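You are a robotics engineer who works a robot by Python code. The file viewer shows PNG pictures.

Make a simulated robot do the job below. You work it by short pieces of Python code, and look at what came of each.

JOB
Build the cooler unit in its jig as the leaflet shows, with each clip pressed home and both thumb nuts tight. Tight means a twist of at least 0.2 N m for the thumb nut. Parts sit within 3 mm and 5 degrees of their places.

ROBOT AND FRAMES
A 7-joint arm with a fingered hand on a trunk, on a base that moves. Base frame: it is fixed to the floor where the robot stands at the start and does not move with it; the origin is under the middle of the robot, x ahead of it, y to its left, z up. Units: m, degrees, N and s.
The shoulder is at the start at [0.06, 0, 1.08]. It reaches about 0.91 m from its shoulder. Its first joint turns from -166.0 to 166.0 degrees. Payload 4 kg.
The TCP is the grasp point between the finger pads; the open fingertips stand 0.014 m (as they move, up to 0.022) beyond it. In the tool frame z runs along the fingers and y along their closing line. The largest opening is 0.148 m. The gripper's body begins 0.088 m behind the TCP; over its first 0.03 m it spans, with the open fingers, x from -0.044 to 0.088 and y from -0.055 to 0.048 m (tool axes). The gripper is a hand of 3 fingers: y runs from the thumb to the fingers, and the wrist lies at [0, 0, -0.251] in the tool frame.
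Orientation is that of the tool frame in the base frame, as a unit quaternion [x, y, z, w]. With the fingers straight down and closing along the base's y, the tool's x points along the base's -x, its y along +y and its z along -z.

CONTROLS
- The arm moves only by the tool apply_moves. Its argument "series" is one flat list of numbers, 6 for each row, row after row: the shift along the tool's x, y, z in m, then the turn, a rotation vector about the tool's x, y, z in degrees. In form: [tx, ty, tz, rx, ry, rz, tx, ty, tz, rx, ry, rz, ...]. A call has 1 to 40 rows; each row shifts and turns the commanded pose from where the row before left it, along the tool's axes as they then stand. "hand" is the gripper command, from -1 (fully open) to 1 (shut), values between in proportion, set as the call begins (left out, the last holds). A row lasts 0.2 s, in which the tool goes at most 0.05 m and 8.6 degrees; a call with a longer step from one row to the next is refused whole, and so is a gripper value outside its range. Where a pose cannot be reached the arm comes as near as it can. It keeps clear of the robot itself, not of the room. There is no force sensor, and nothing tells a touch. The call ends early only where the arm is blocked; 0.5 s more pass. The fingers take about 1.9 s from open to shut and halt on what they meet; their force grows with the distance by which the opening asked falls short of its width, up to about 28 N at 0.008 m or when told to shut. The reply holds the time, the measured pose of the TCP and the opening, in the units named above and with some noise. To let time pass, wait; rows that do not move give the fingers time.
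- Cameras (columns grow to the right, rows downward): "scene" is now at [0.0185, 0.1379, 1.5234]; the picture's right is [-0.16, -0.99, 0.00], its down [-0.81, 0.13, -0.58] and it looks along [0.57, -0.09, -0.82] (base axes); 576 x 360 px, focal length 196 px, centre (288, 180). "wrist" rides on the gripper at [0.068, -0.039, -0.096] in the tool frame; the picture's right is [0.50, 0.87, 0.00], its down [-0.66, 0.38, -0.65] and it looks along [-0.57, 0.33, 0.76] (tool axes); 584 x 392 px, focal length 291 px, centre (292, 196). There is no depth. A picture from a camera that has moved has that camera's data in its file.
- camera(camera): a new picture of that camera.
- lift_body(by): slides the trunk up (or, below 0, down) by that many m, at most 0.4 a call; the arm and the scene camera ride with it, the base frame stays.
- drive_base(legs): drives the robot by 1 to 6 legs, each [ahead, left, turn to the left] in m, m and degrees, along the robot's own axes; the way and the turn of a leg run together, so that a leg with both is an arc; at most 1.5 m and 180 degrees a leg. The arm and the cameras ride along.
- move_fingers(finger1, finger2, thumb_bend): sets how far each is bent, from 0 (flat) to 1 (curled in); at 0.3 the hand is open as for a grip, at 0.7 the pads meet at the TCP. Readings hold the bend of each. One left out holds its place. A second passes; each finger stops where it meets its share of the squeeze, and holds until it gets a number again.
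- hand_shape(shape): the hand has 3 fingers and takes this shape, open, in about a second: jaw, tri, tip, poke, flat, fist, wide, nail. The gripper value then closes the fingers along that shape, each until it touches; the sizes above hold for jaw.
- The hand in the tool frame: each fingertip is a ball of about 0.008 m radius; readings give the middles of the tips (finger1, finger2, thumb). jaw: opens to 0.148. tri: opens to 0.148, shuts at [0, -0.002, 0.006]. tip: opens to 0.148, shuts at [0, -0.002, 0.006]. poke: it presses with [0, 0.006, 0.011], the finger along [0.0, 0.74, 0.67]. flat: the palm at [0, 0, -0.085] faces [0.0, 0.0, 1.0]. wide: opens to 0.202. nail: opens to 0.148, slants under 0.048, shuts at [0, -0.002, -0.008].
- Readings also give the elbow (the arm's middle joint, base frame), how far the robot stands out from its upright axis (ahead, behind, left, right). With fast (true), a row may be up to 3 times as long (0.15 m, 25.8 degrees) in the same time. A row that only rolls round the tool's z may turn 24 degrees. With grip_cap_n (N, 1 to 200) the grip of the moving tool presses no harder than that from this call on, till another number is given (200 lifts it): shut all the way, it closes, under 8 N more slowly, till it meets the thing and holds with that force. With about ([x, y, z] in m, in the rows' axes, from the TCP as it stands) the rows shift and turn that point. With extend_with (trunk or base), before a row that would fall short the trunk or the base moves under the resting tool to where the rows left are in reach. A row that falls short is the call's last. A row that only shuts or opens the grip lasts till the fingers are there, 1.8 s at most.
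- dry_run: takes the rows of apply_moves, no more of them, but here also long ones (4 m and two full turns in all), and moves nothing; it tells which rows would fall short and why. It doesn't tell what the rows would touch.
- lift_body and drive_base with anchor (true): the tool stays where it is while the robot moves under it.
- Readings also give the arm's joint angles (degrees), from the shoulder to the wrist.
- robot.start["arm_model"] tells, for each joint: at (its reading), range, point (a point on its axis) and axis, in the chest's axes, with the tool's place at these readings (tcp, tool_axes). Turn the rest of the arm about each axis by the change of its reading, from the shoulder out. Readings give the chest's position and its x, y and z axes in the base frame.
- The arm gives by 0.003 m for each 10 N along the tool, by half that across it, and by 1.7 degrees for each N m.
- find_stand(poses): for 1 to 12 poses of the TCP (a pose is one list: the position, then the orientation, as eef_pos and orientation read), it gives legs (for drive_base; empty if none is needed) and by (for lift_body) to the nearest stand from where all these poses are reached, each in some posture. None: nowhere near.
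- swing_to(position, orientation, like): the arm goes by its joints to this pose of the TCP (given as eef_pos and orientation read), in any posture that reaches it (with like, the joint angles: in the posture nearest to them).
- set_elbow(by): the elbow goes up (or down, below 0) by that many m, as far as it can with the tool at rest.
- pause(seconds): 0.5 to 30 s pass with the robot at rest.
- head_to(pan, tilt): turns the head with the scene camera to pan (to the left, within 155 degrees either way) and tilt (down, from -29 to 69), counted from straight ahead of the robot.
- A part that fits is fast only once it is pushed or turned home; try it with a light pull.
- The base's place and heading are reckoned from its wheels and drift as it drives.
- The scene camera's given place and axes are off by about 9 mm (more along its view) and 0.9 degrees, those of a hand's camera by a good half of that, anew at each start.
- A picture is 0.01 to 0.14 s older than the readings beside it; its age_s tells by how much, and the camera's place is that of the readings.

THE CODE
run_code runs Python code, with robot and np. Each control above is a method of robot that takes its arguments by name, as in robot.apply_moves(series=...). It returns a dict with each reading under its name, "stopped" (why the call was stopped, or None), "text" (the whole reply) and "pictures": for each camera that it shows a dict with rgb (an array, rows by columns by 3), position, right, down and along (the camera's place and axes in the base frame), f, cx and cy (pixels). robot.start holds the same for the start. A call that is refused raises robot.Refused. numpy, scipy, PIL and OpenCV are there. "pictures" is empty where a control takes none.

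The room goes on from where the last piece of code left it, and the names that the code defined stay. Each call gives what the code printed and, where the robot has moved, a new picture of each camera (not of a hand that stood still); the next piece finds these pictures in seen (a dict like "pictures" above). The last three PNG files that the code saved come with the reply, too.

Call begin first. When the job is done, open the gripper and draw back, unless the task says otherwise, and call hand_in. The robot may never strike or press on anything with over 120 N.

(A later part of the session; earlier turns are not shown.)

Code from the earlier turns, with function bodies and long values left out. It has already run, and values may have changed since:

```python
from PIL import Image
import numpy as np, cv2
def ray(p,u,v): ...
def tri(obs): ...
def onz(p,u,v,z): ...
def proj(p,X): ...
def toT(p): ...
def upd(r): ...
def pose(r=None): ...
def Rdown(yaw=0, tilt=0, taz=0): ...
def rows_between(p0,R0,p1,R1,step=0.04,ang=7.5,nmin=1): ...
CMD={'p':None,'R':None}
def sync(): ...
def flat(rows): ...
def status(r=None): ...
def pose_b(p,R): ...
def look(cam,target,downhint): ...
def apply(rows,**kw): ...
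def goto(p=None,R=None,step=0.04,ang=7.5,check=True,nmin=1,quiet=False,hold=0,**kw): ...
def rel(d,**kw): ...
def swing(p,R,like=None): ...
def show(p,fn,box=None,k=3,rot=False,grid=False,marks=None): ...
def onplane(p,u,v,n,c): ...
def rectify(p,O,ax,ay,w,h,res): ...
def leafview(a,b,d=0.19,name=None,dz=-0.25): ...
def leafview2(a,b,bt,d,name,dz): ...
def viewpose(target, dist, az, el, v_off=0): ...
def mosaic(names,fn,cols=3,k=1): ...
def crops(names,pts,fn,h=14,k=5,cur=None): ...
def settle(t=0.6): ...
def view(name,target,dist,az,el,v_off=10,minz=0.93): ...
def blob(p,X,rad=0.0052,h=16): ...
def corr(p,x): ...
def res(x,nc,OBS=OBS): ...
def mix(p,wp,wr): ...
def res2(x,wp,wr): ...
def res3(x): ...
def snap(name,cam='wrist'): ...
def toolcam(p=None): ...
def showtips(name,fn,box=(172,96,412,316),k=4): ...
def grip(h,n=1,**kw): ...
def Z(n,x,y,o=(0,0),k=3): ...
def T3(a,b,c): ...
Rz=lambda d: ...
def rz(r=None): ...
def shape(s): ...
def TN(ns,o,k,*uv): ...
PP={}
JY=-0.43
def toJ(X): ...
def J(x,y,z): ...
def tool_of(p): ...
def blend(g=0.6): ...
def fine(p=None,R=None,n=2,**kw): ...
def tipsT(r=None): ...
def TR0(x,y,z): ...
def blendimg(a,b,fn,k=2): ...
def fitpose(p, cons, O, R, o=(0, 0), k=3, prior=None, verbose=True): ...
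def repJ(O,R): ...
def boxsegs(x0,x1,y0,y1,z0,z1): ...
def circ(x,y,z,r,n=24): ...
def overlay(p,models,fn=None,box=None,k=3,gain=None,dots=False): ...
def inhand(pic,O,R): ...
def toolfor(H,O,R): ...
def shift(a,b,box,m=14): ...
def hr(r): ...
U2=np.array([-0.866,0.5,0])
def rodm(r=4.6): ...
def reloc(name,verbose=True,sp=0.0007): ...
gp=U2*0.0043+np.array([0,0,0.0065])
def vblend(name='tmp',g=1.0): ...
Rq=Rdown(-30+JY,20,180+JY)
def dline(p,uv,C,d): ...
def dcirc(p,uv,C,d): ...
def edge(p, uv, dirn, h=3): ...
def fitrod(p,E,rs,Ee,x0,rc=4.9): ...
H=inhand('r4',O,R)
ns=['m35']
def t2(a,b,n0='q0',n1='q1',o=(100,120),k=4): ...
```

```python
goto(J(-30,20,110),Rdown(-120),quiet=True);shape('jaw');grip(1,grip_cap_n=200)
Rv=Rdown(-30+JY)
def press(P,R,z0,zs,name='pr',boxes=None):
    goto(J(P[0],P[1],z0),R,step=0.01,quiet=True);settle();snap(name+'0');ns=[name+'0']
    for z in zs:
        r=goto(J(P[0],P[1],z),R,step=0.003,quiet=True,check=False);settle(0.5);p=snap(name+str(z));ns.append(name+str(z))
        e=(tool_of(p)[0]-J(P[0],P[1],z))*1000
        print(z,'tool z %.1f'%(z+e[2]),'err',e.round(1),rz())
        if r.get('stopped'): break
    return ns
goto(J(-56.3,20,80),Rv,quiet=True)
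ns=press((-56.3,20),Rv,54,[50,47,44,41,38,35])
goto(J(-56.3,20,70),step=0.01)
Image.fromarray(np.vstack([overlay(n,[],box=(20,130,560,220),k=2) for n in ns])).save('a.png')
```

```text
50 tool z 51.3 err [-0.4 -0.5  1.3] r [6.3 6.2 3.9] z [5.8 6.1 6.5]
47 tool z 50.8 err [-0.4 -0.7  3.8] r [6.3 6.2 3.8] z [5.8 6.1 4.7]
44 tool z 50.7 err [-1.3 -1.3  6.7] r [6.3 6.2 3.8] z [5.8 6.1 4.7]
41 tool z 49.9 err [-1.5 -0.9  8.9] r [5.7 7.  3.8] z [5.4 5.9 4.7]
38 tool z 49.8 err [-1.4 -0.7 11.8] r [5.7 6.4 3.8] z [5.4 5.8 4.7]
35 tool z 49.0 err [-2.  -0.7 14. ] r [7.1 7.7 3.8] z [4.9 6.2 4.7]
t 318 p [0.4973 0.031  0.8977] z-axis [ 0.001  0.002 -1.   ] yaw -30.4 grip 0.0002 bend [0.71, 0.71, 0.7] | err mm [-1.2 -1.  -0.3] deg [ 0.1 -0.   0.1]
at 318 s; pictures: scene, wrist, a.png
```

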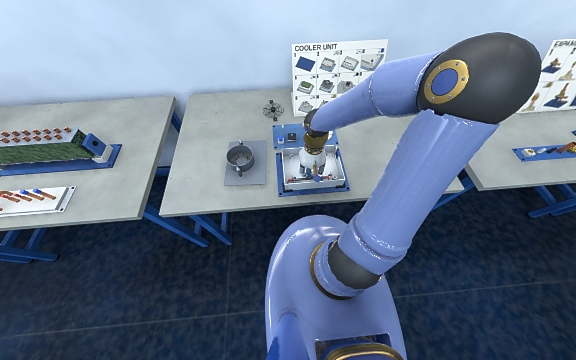

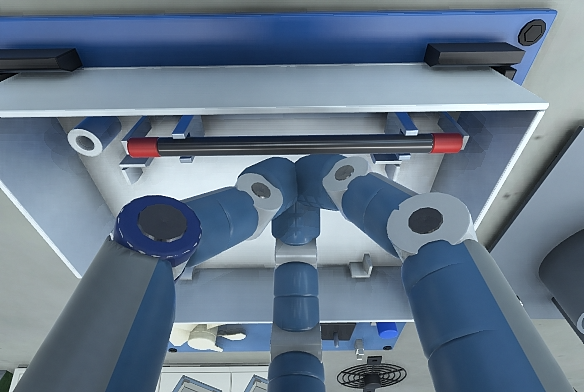

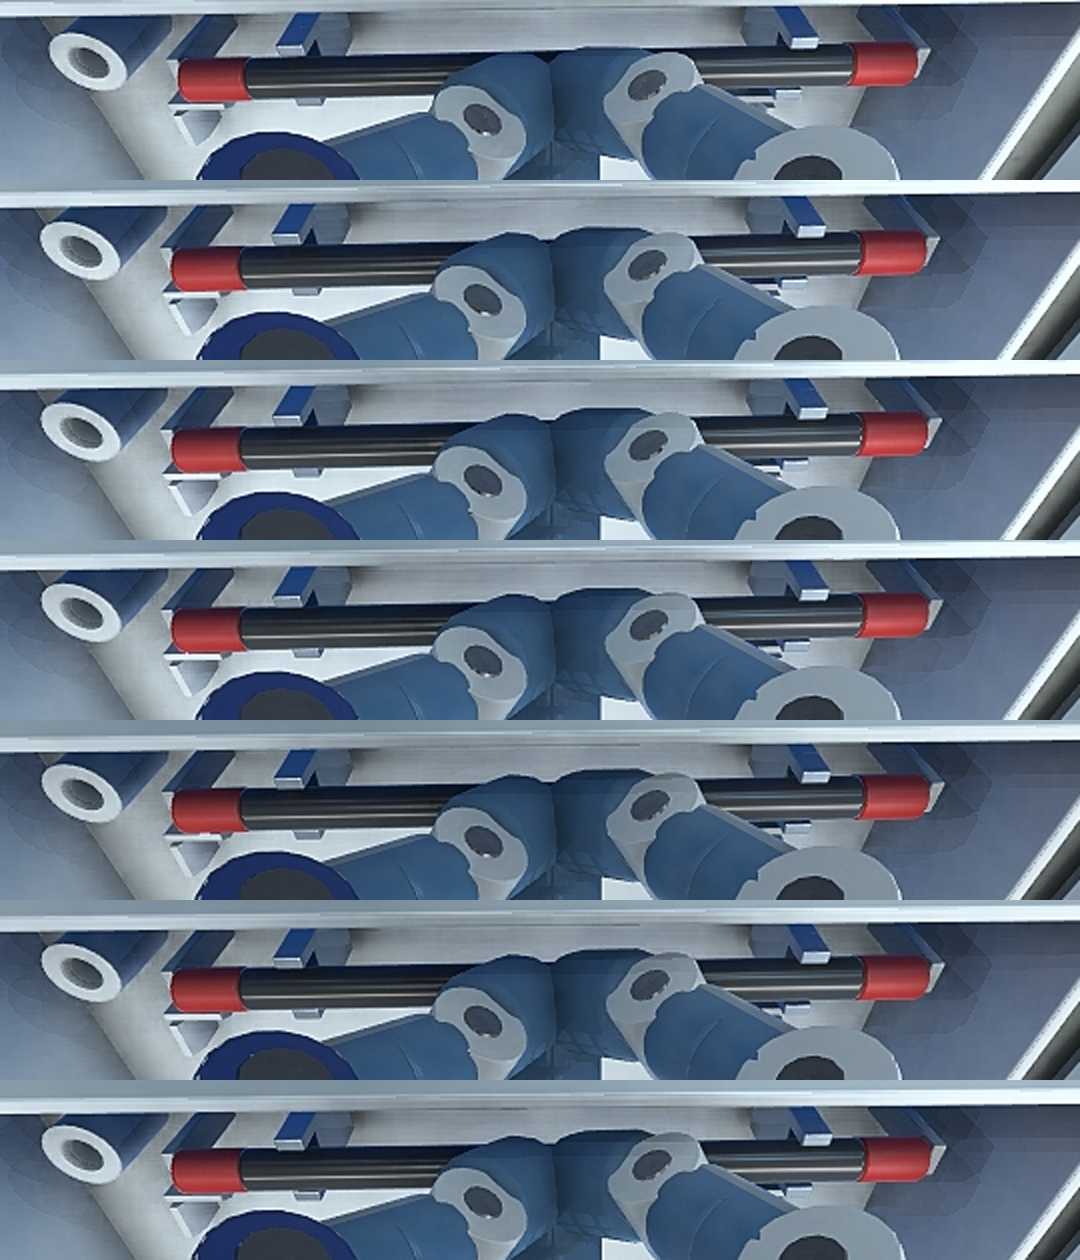

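```python
goto(J(-55.5,-30,70),Rv,quiet=True)
ns=press((-55.5,-30),Rv,55,[50,47,44,41,38])
goto(J(-55.5,-30,55),step=0.005);settle();snap('after');ns.append('after')
Image.fromarray(np.vstack([overlay(n,[],box=(130,130,584,210),k=3) for n in [ns[0],ns[2],ns[-2],ns[-1]]])).save('a.png')
```

```text
50 tool z 51.7 err [ 0.5 -1.8  1.7] r [6.2 6.3 3.8] z [4.9 6.2 4.7]
47 tool z 50.5 err [-0.4 -1.1  3.5] r [6.2 6.3 3.8] z [4.9 6.2 4.7]
44 tool z 50.6 err [-0.2 -1.5  6.6] r [6.2 6.3 3.8] z [4.9 6.2 4.7]
41 tool z 50.5 err [-0.2 -1.4  9.5] r [6.2 6.3 3.8] z [4.9 6.2 4.7]
38 tool z 50.2 err [-0.3 -1.5 12.2] r [6.2 6.3 3.8] z [4.9 6.2 4.7]
t 327 p [ 0.4994 -0.0183  0.884 ] z-axis [-0.002  0.001 -1.   ] yaw -30.4 grip 0.0002 bend [0.71, 0.71, 0.7] | err mm [ 0.5 -0.3  1. ] deg [0.  0.1 0.1]
at 328 s; pictures: scene, wrist, a.png
```

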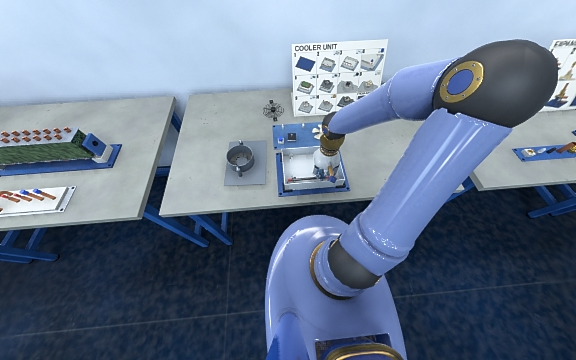

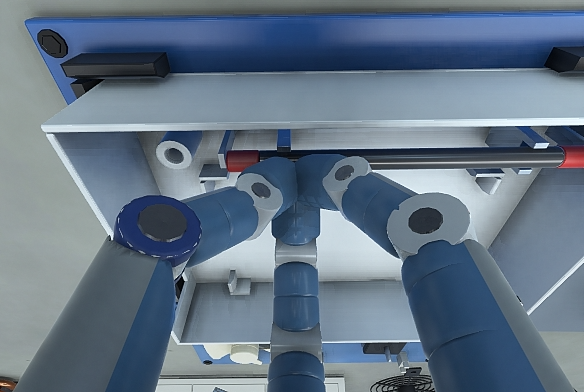

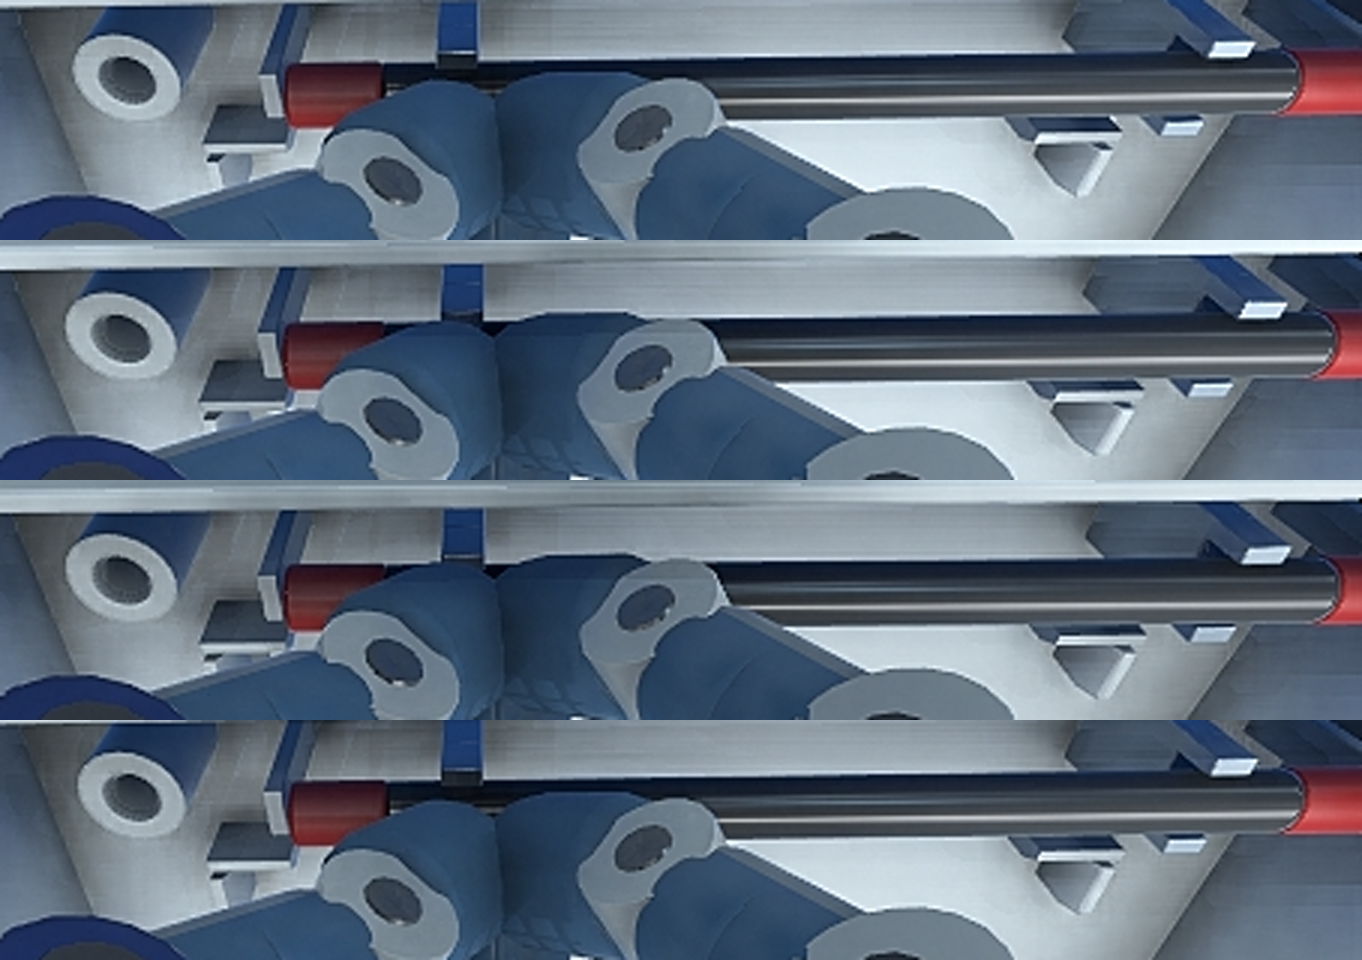

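```python
rel([0,0,0.05],step=0.02,quiet=True);shape('wide')
view('q2',J(-56,20,30),0.19,0,55,v_off=0,minz=0.89);reloc('q2')
goto([0.58,0.03,0.99],Rdown(-130),quiet=True)
view('q3',J(-56,20,30),0.20,-180,48,v_off=0,minz=0.888);reloc('q3')
view('q4',J(-56,-20,30),0.19,-110,48,v_off=0,minz=0.888);reloc('q4')
a=overlay('q2',[],box=(100,170,500,240),k=4);b=overlay('q3',[],box=(100,170,500,240),k=4);c=overlay('q0',[],box=(100,170,500,240),k=4);d=overlay('q1',[],box=(100,170,500,240),k=4)
Image.fromarray(np.vstack([a,b,c,d])).save('a.png');show('q4','b.png',box=(200,20,400,280),k=5,grid=10)
```

```text
q2 3 landmarks, shift mm [-0.3 -0.4  0.2] res [-0.  -0.1  0.   0.  -0.1 -0. ]
q3 no landmarks
q4 no landmarks
at 341 s; pictures: scene, wrist, a.png, b.png
```

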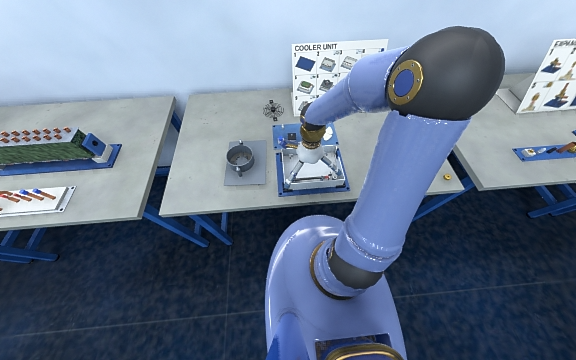

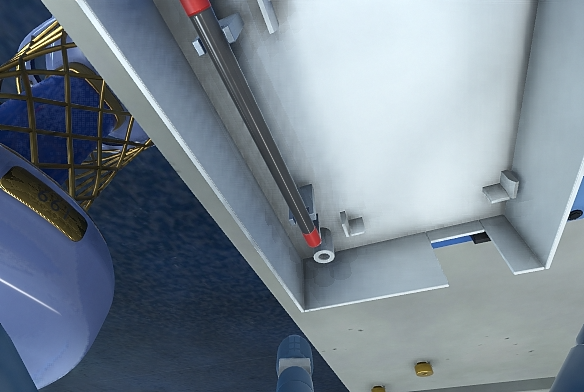

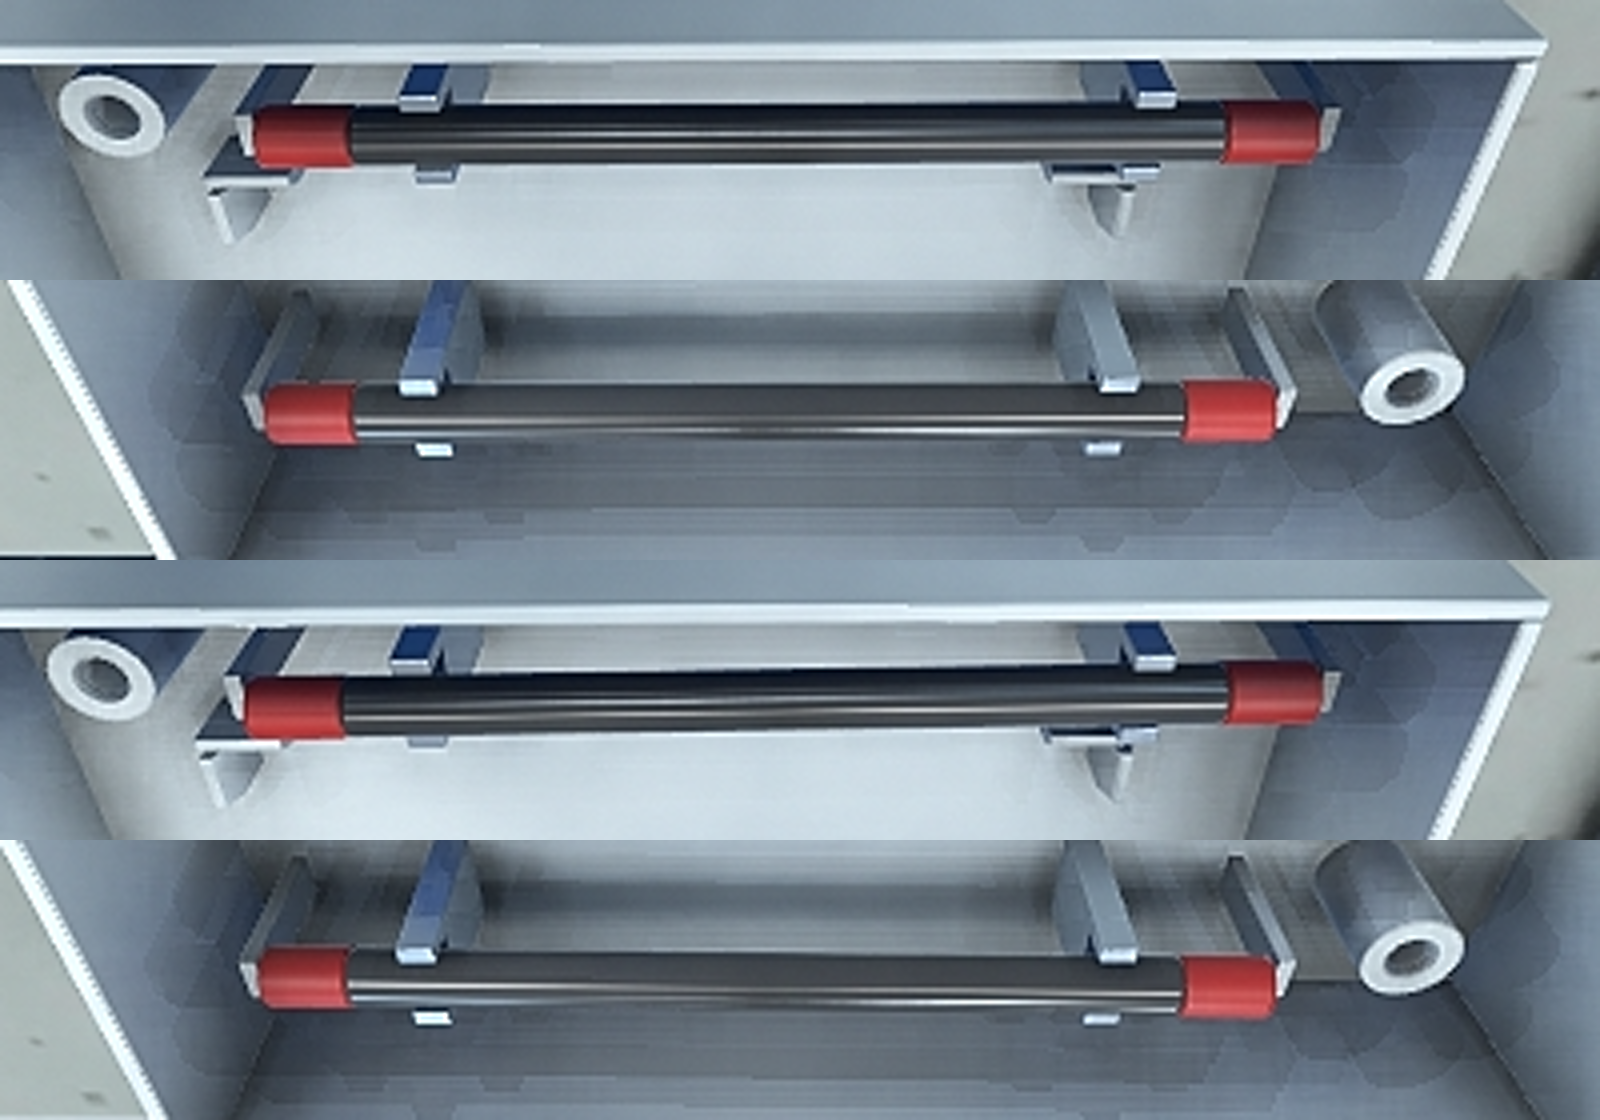

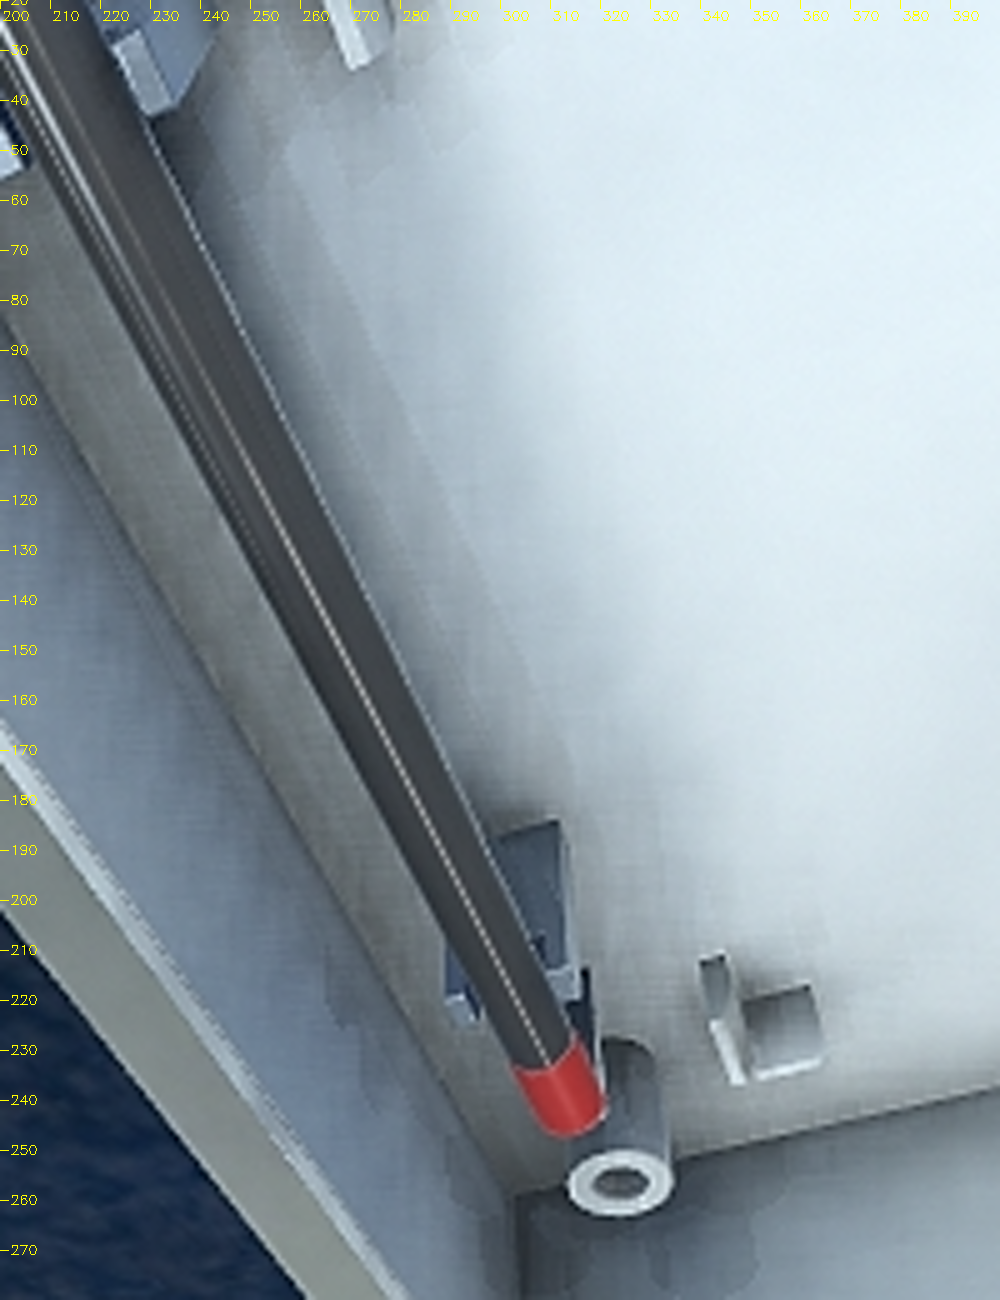

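```python
for nm,a,b in [('post',(112,116),(1412,106)),('capR',(303,136),(1229,130)),('capL',(1272,132),(309,135)),('earFrontR',(419,103),(1103,169)),('earFrontL',(1156,99),(434,170)),('earBackR',(436,177),(1120,104)),('earBackL',(1140,173),(418,106)),('stopR',(244,135),(1288,128)),('stopL',(1330,128),(253,131))]:
    print(nm,t2(a,b,'q2','q3',(100,170)))
def clipm(y): return [((-61.5,y+s,25),(-50.5,y+s,25)) for s in(-3,3)]+[((x,y+s,25),(x,y+s,32.3)) for s in(-3,3) for x in(-61.5,-50.5)]
a=overlay('q3',[],box=(190,160,230,225),k=12);b=overlay('q3',[],box=(355,160,395,225),k=12);c=overlay('q4',[],box=(285,180,325,245),k=12)
Image.fromarray(np.hstack([a,b,c])).save('a.png')
show('tp3','b.png',box=(20,120,130,210),k=10,grid=10)
```

```text
post (array([-56.2, -85.1,  25.6]), [0.0, 0.0])
capR (array([-56.3, -53.3,  31.2]), [0.0, 0.0])
capL (array([-56.5,  94.9,  31.6]), [0.0001, 0.0001])
earFrontR (array([-63.4, -34. ,  32.9]), [0.0, 0.0])
earFrontL (array([-63.4,  75.8,  32.7]), [0.0003, 0.0003])
earBackR (array([-49.3, -33.9,  32.7]), [0.0001, 0.0001])
earBackL (array([-49.5,  75.7,  32.6]), [0.0001, 0.0001])
stopR (array([-56.1, -62.7,  30.8]), [0.0002, 0.0002])
stopL (array([-56.5, 104.2,  30.6]), [0.0002, 0.0002])
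at 341 s; pictures: a.png, b.png
```

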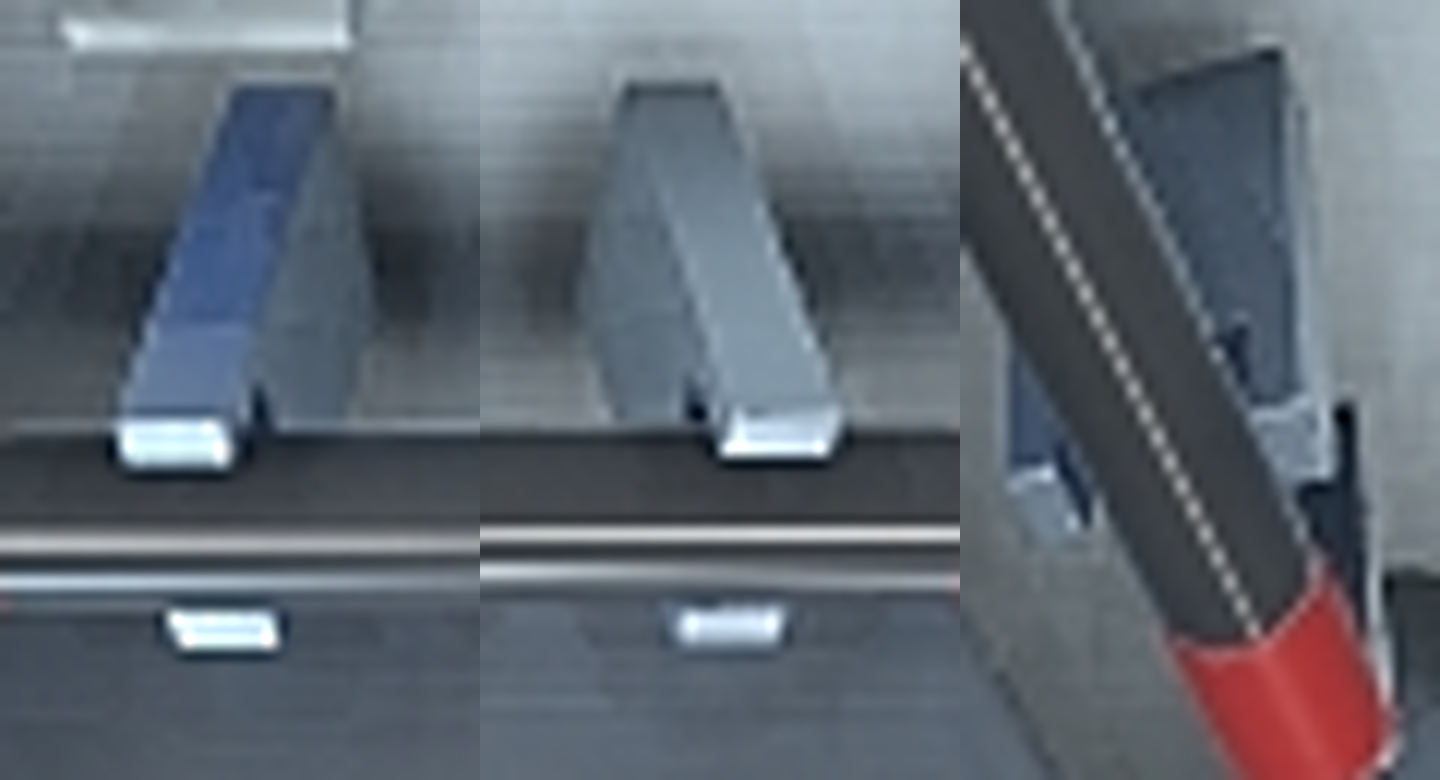

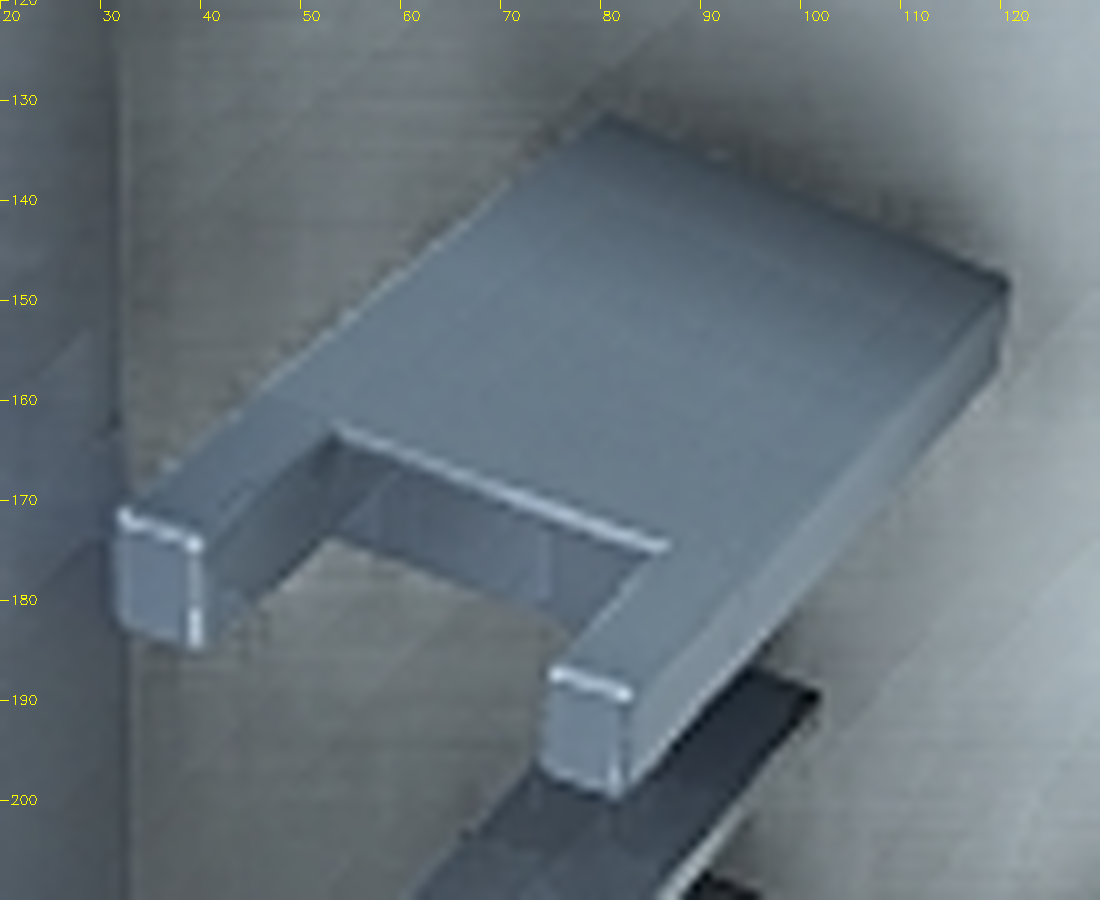

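```python
rel([0,0,0.03],quiet=True);shape('jaw');grip(hr(23))
goto(J(-56.3,20.8,80)-Rq@gp,Rq,quiet=True)
goto(J(-56.3,20.8,45)-Rq@gp,Rq,step=0.01,quiet=True);settle();vblend()
goto(J(-56.3,20.8,31)-Rq@gp,Rq,step=0.004,quiet=True);settle();vblend()
grip(hr(13),grip_cap_n=6);settle(1);print(rz());snap('u0')
rel([0,0,0.004],step=0.002);settle();print(rz());snap('u1')
blendimg('u0','u1','a.png',k=3)
```

```text
tmp no landmarks
tool - cmd mm [-1.  -0.3  1.9] deg [ 0.02  0.58 -0.04]
tmp no landmarks
tool - cmd mm [ 0.3 -0.2  2.2] deg [ 0.05  0.5  -0.  ]
r [10.4 16.4 12.9] z [3.5 7.  4.7]
t 355 p [0.4983 0.0336 0.8717] z-axis [-0.345  0.003 -0.939] yaw -28.5 grip 0.0136 bend [0.7, 0.67, 0.67] | err mm [1.5 0.7 1.1] deg [0.2 0.2 0.4]
r [ 8.9 14.2  9.3] z [3.1 5.3 4.2]
at 356 s; pictures: scene, wrist, a.png
```

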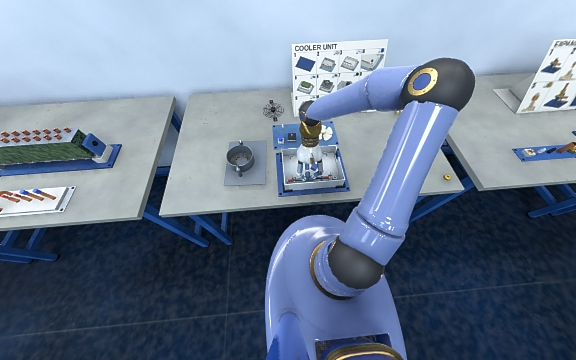

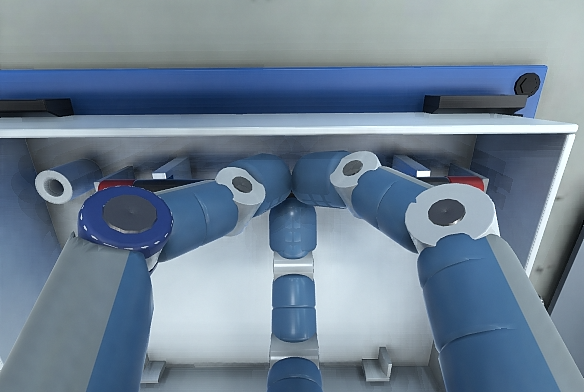

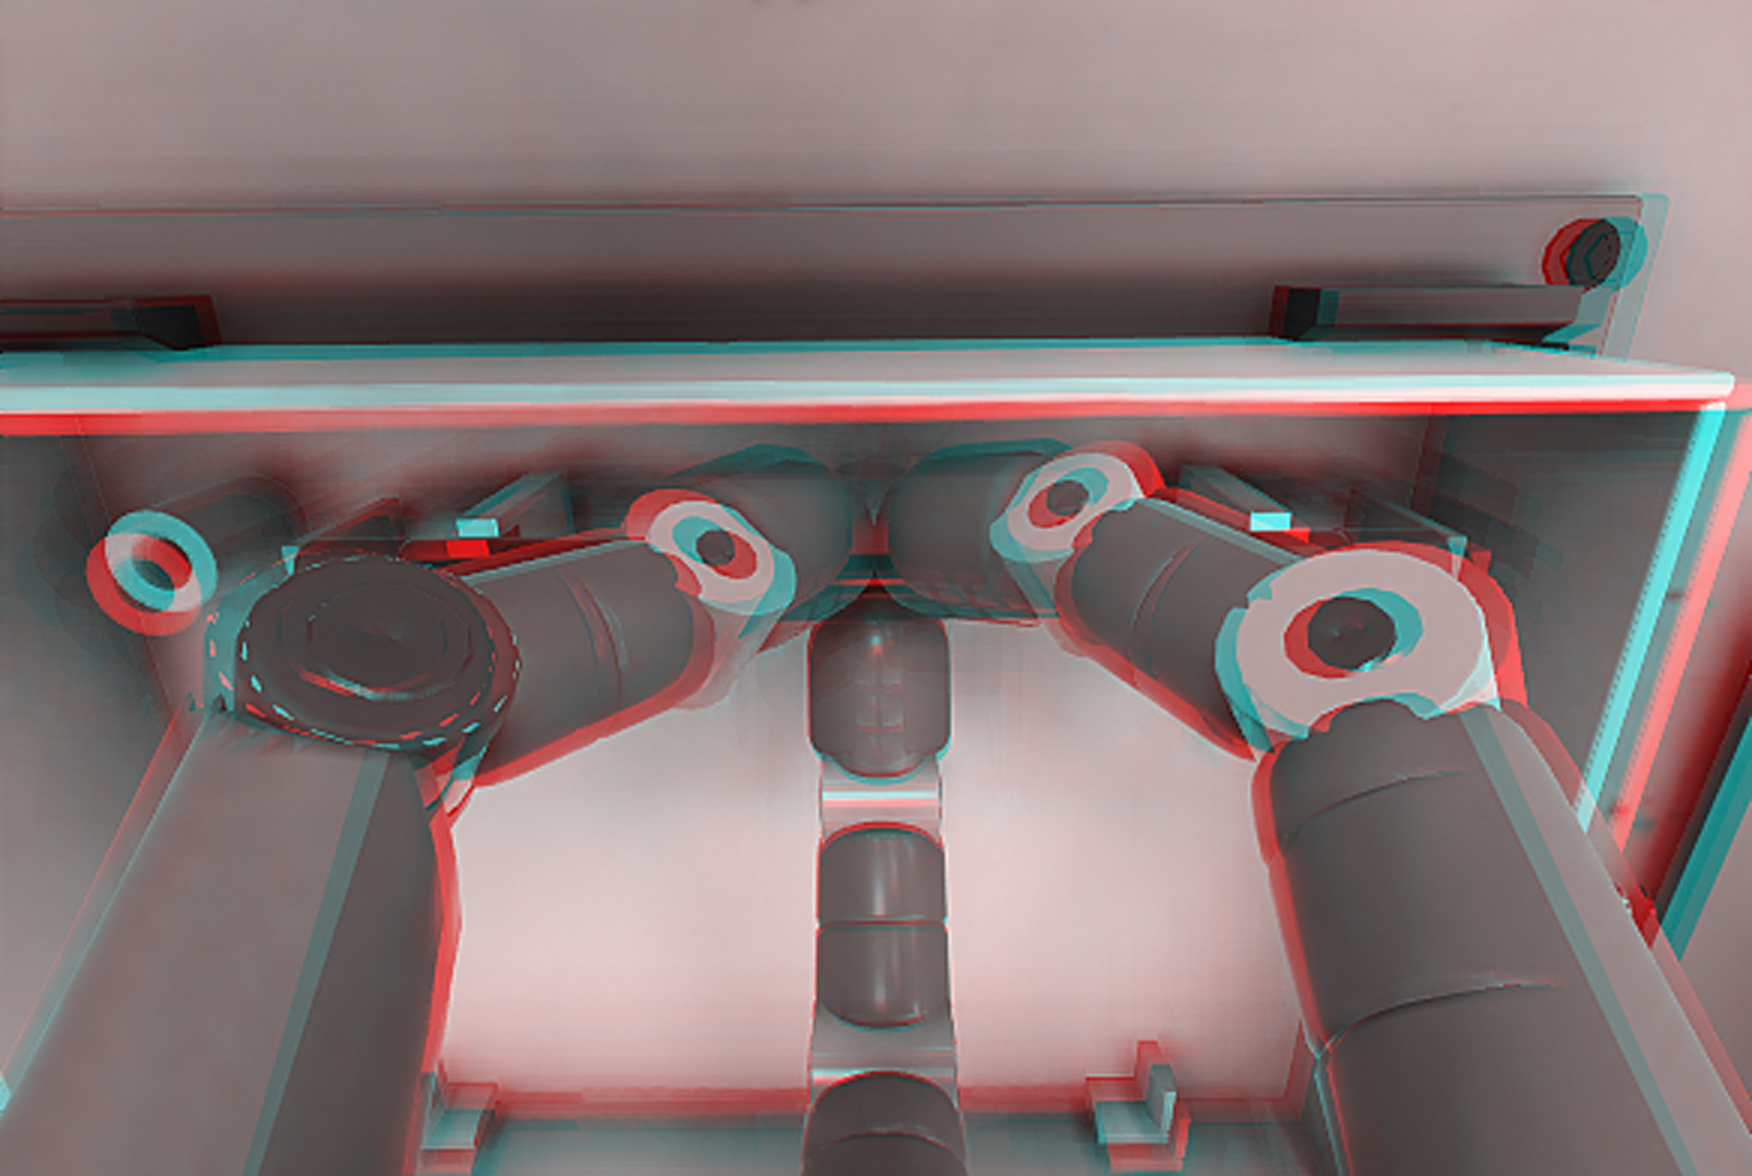

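```python
grip(hr(22));settle(0.5)
goto(J(-56.3,20.8,27.5)-Rq@gp,Rq,step=0.003,quiet=True);settle();vblend()
grip(hr(13),grip_cap_n=6);settle(1);print(rz());snap('u0')
rel([0,0,0.004],step=0.002);settle();print(rz());snap('u1')
a=overlay('u0',[],box=(0,60,584,240),k=3);b=overlay('u1',[],box=(0,60,584,240),k=3)
Image.fromarray(np.vstack([a,b])).save('a.png')
for nm,bx in [('screw',(510,70,550,100)),('post',(28,172,70,212)),('earL',(408,165,436,182))]: print(nm,shift('u0','u1',bx))
```

```text
tmp no landmarks
tool - cmd mm [-0.7  0.7  1.3] deg [-0.    0.33  0.3 ]
r [12.  14.8 13.3] z [4.2 6.5 5. ]
t 362 p [0.4954 0.0345 0.8676] z-axis [-0.346  0.002 -0.938] yaw -28.6 grip 0.0146 bend [0.7, 0.66, 0.66] | err mm [-1.3  1.6  0.5] deg [0.1 0.2 0.3]
r [10.8 16.3 13.3] z [3.4 6.5 5.1]
screw [-6.6, 0.0, 0.93]
post [2.4, -0.5, 0.95]
earL [-4.1, 1.0, 0.86]
at 363 s; pictures: scene, wrist, a.png
```

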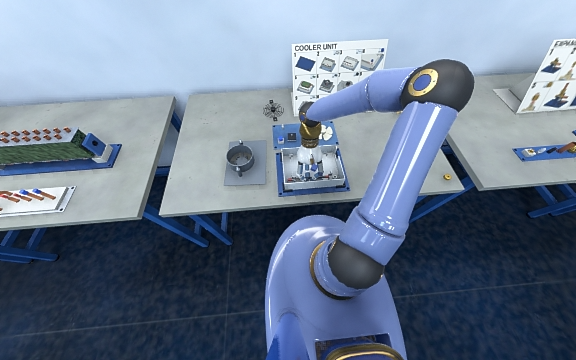

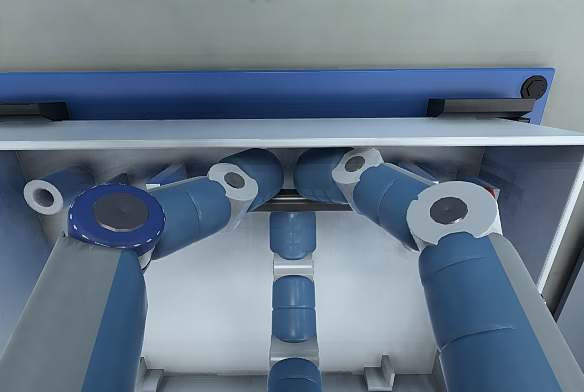

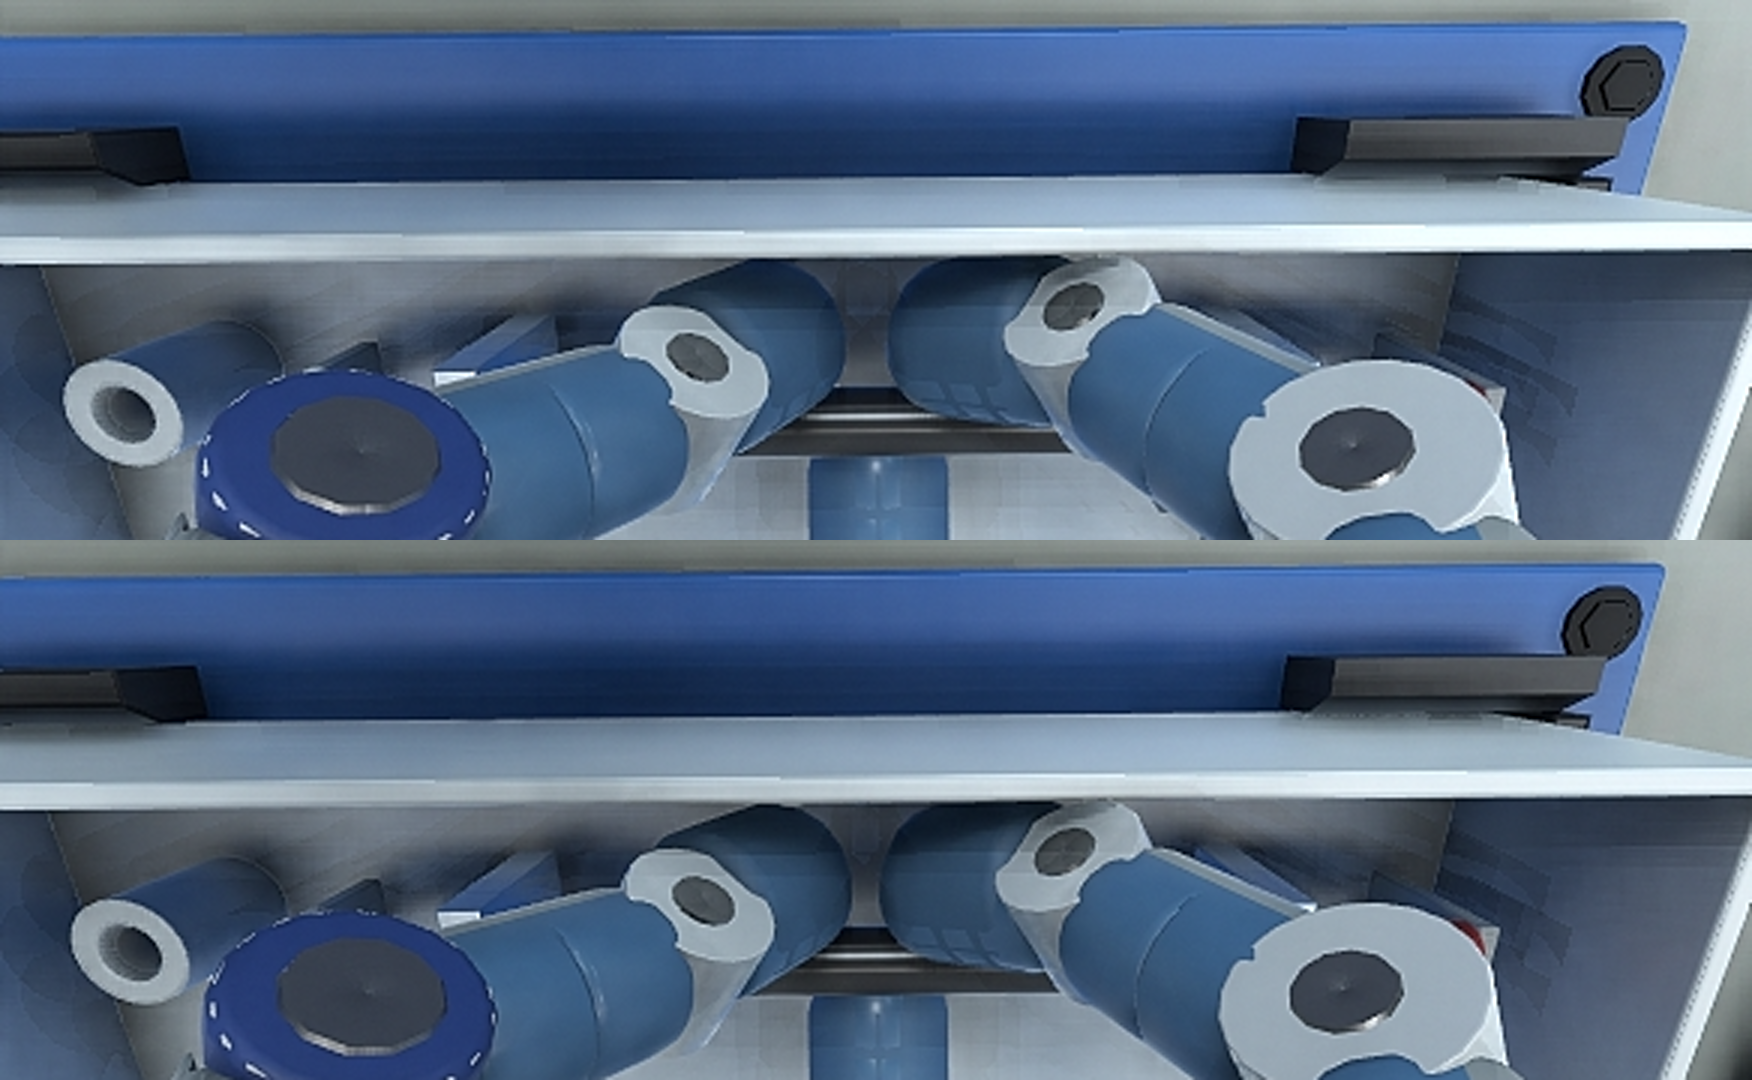

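```python
rel([0,0,-0.004],step=0.002,quiet=True);grip(hr(20));settle(0.5)
goto(CMD['p']-CMD['R'][:,2]*0.09,step=0.01,quiet=True)
TH0=PP['thermoTop'].copy()
Rt=Rdown(-165+JY,10,-135+JY);gt=np.array([0,0,0.006]);print(Rt@U2)
goto([0.64,0.08,0.96],Rt,hand=hr(30),quiet=True)
goto(TH0+[0,0,0.030]-Rt@gt,Rt,step=0.02,quiet=True);settle();e=vblend('h0')
THM=circ(0,0,0,10)+circ(0,0,-12,10)+circ(0,0,-15,10)
overlay('h0',[(THM,TH0,np.eye(3))],'a.png',box=(172,60,412,260),k=6,dots=True)
overlay('p1',[(THM,TH0,np.eye(3))],'b.png',box=(230,120,310,210),k=10,dots=True)
```

```text
[-0.7015 -0.6911  0.1736]
h0 3 landmarks, shift mm [-0.1 -0.1 -0.4] res [ 0.  -0.1  0.  -0.1 -0.   0.1]
tool - cmd mm [-1.   0.8  1.2] deg [0.37 0.27 0.2 ]
at 374 s; pictures: scene, wrist, a.png, b.png
```

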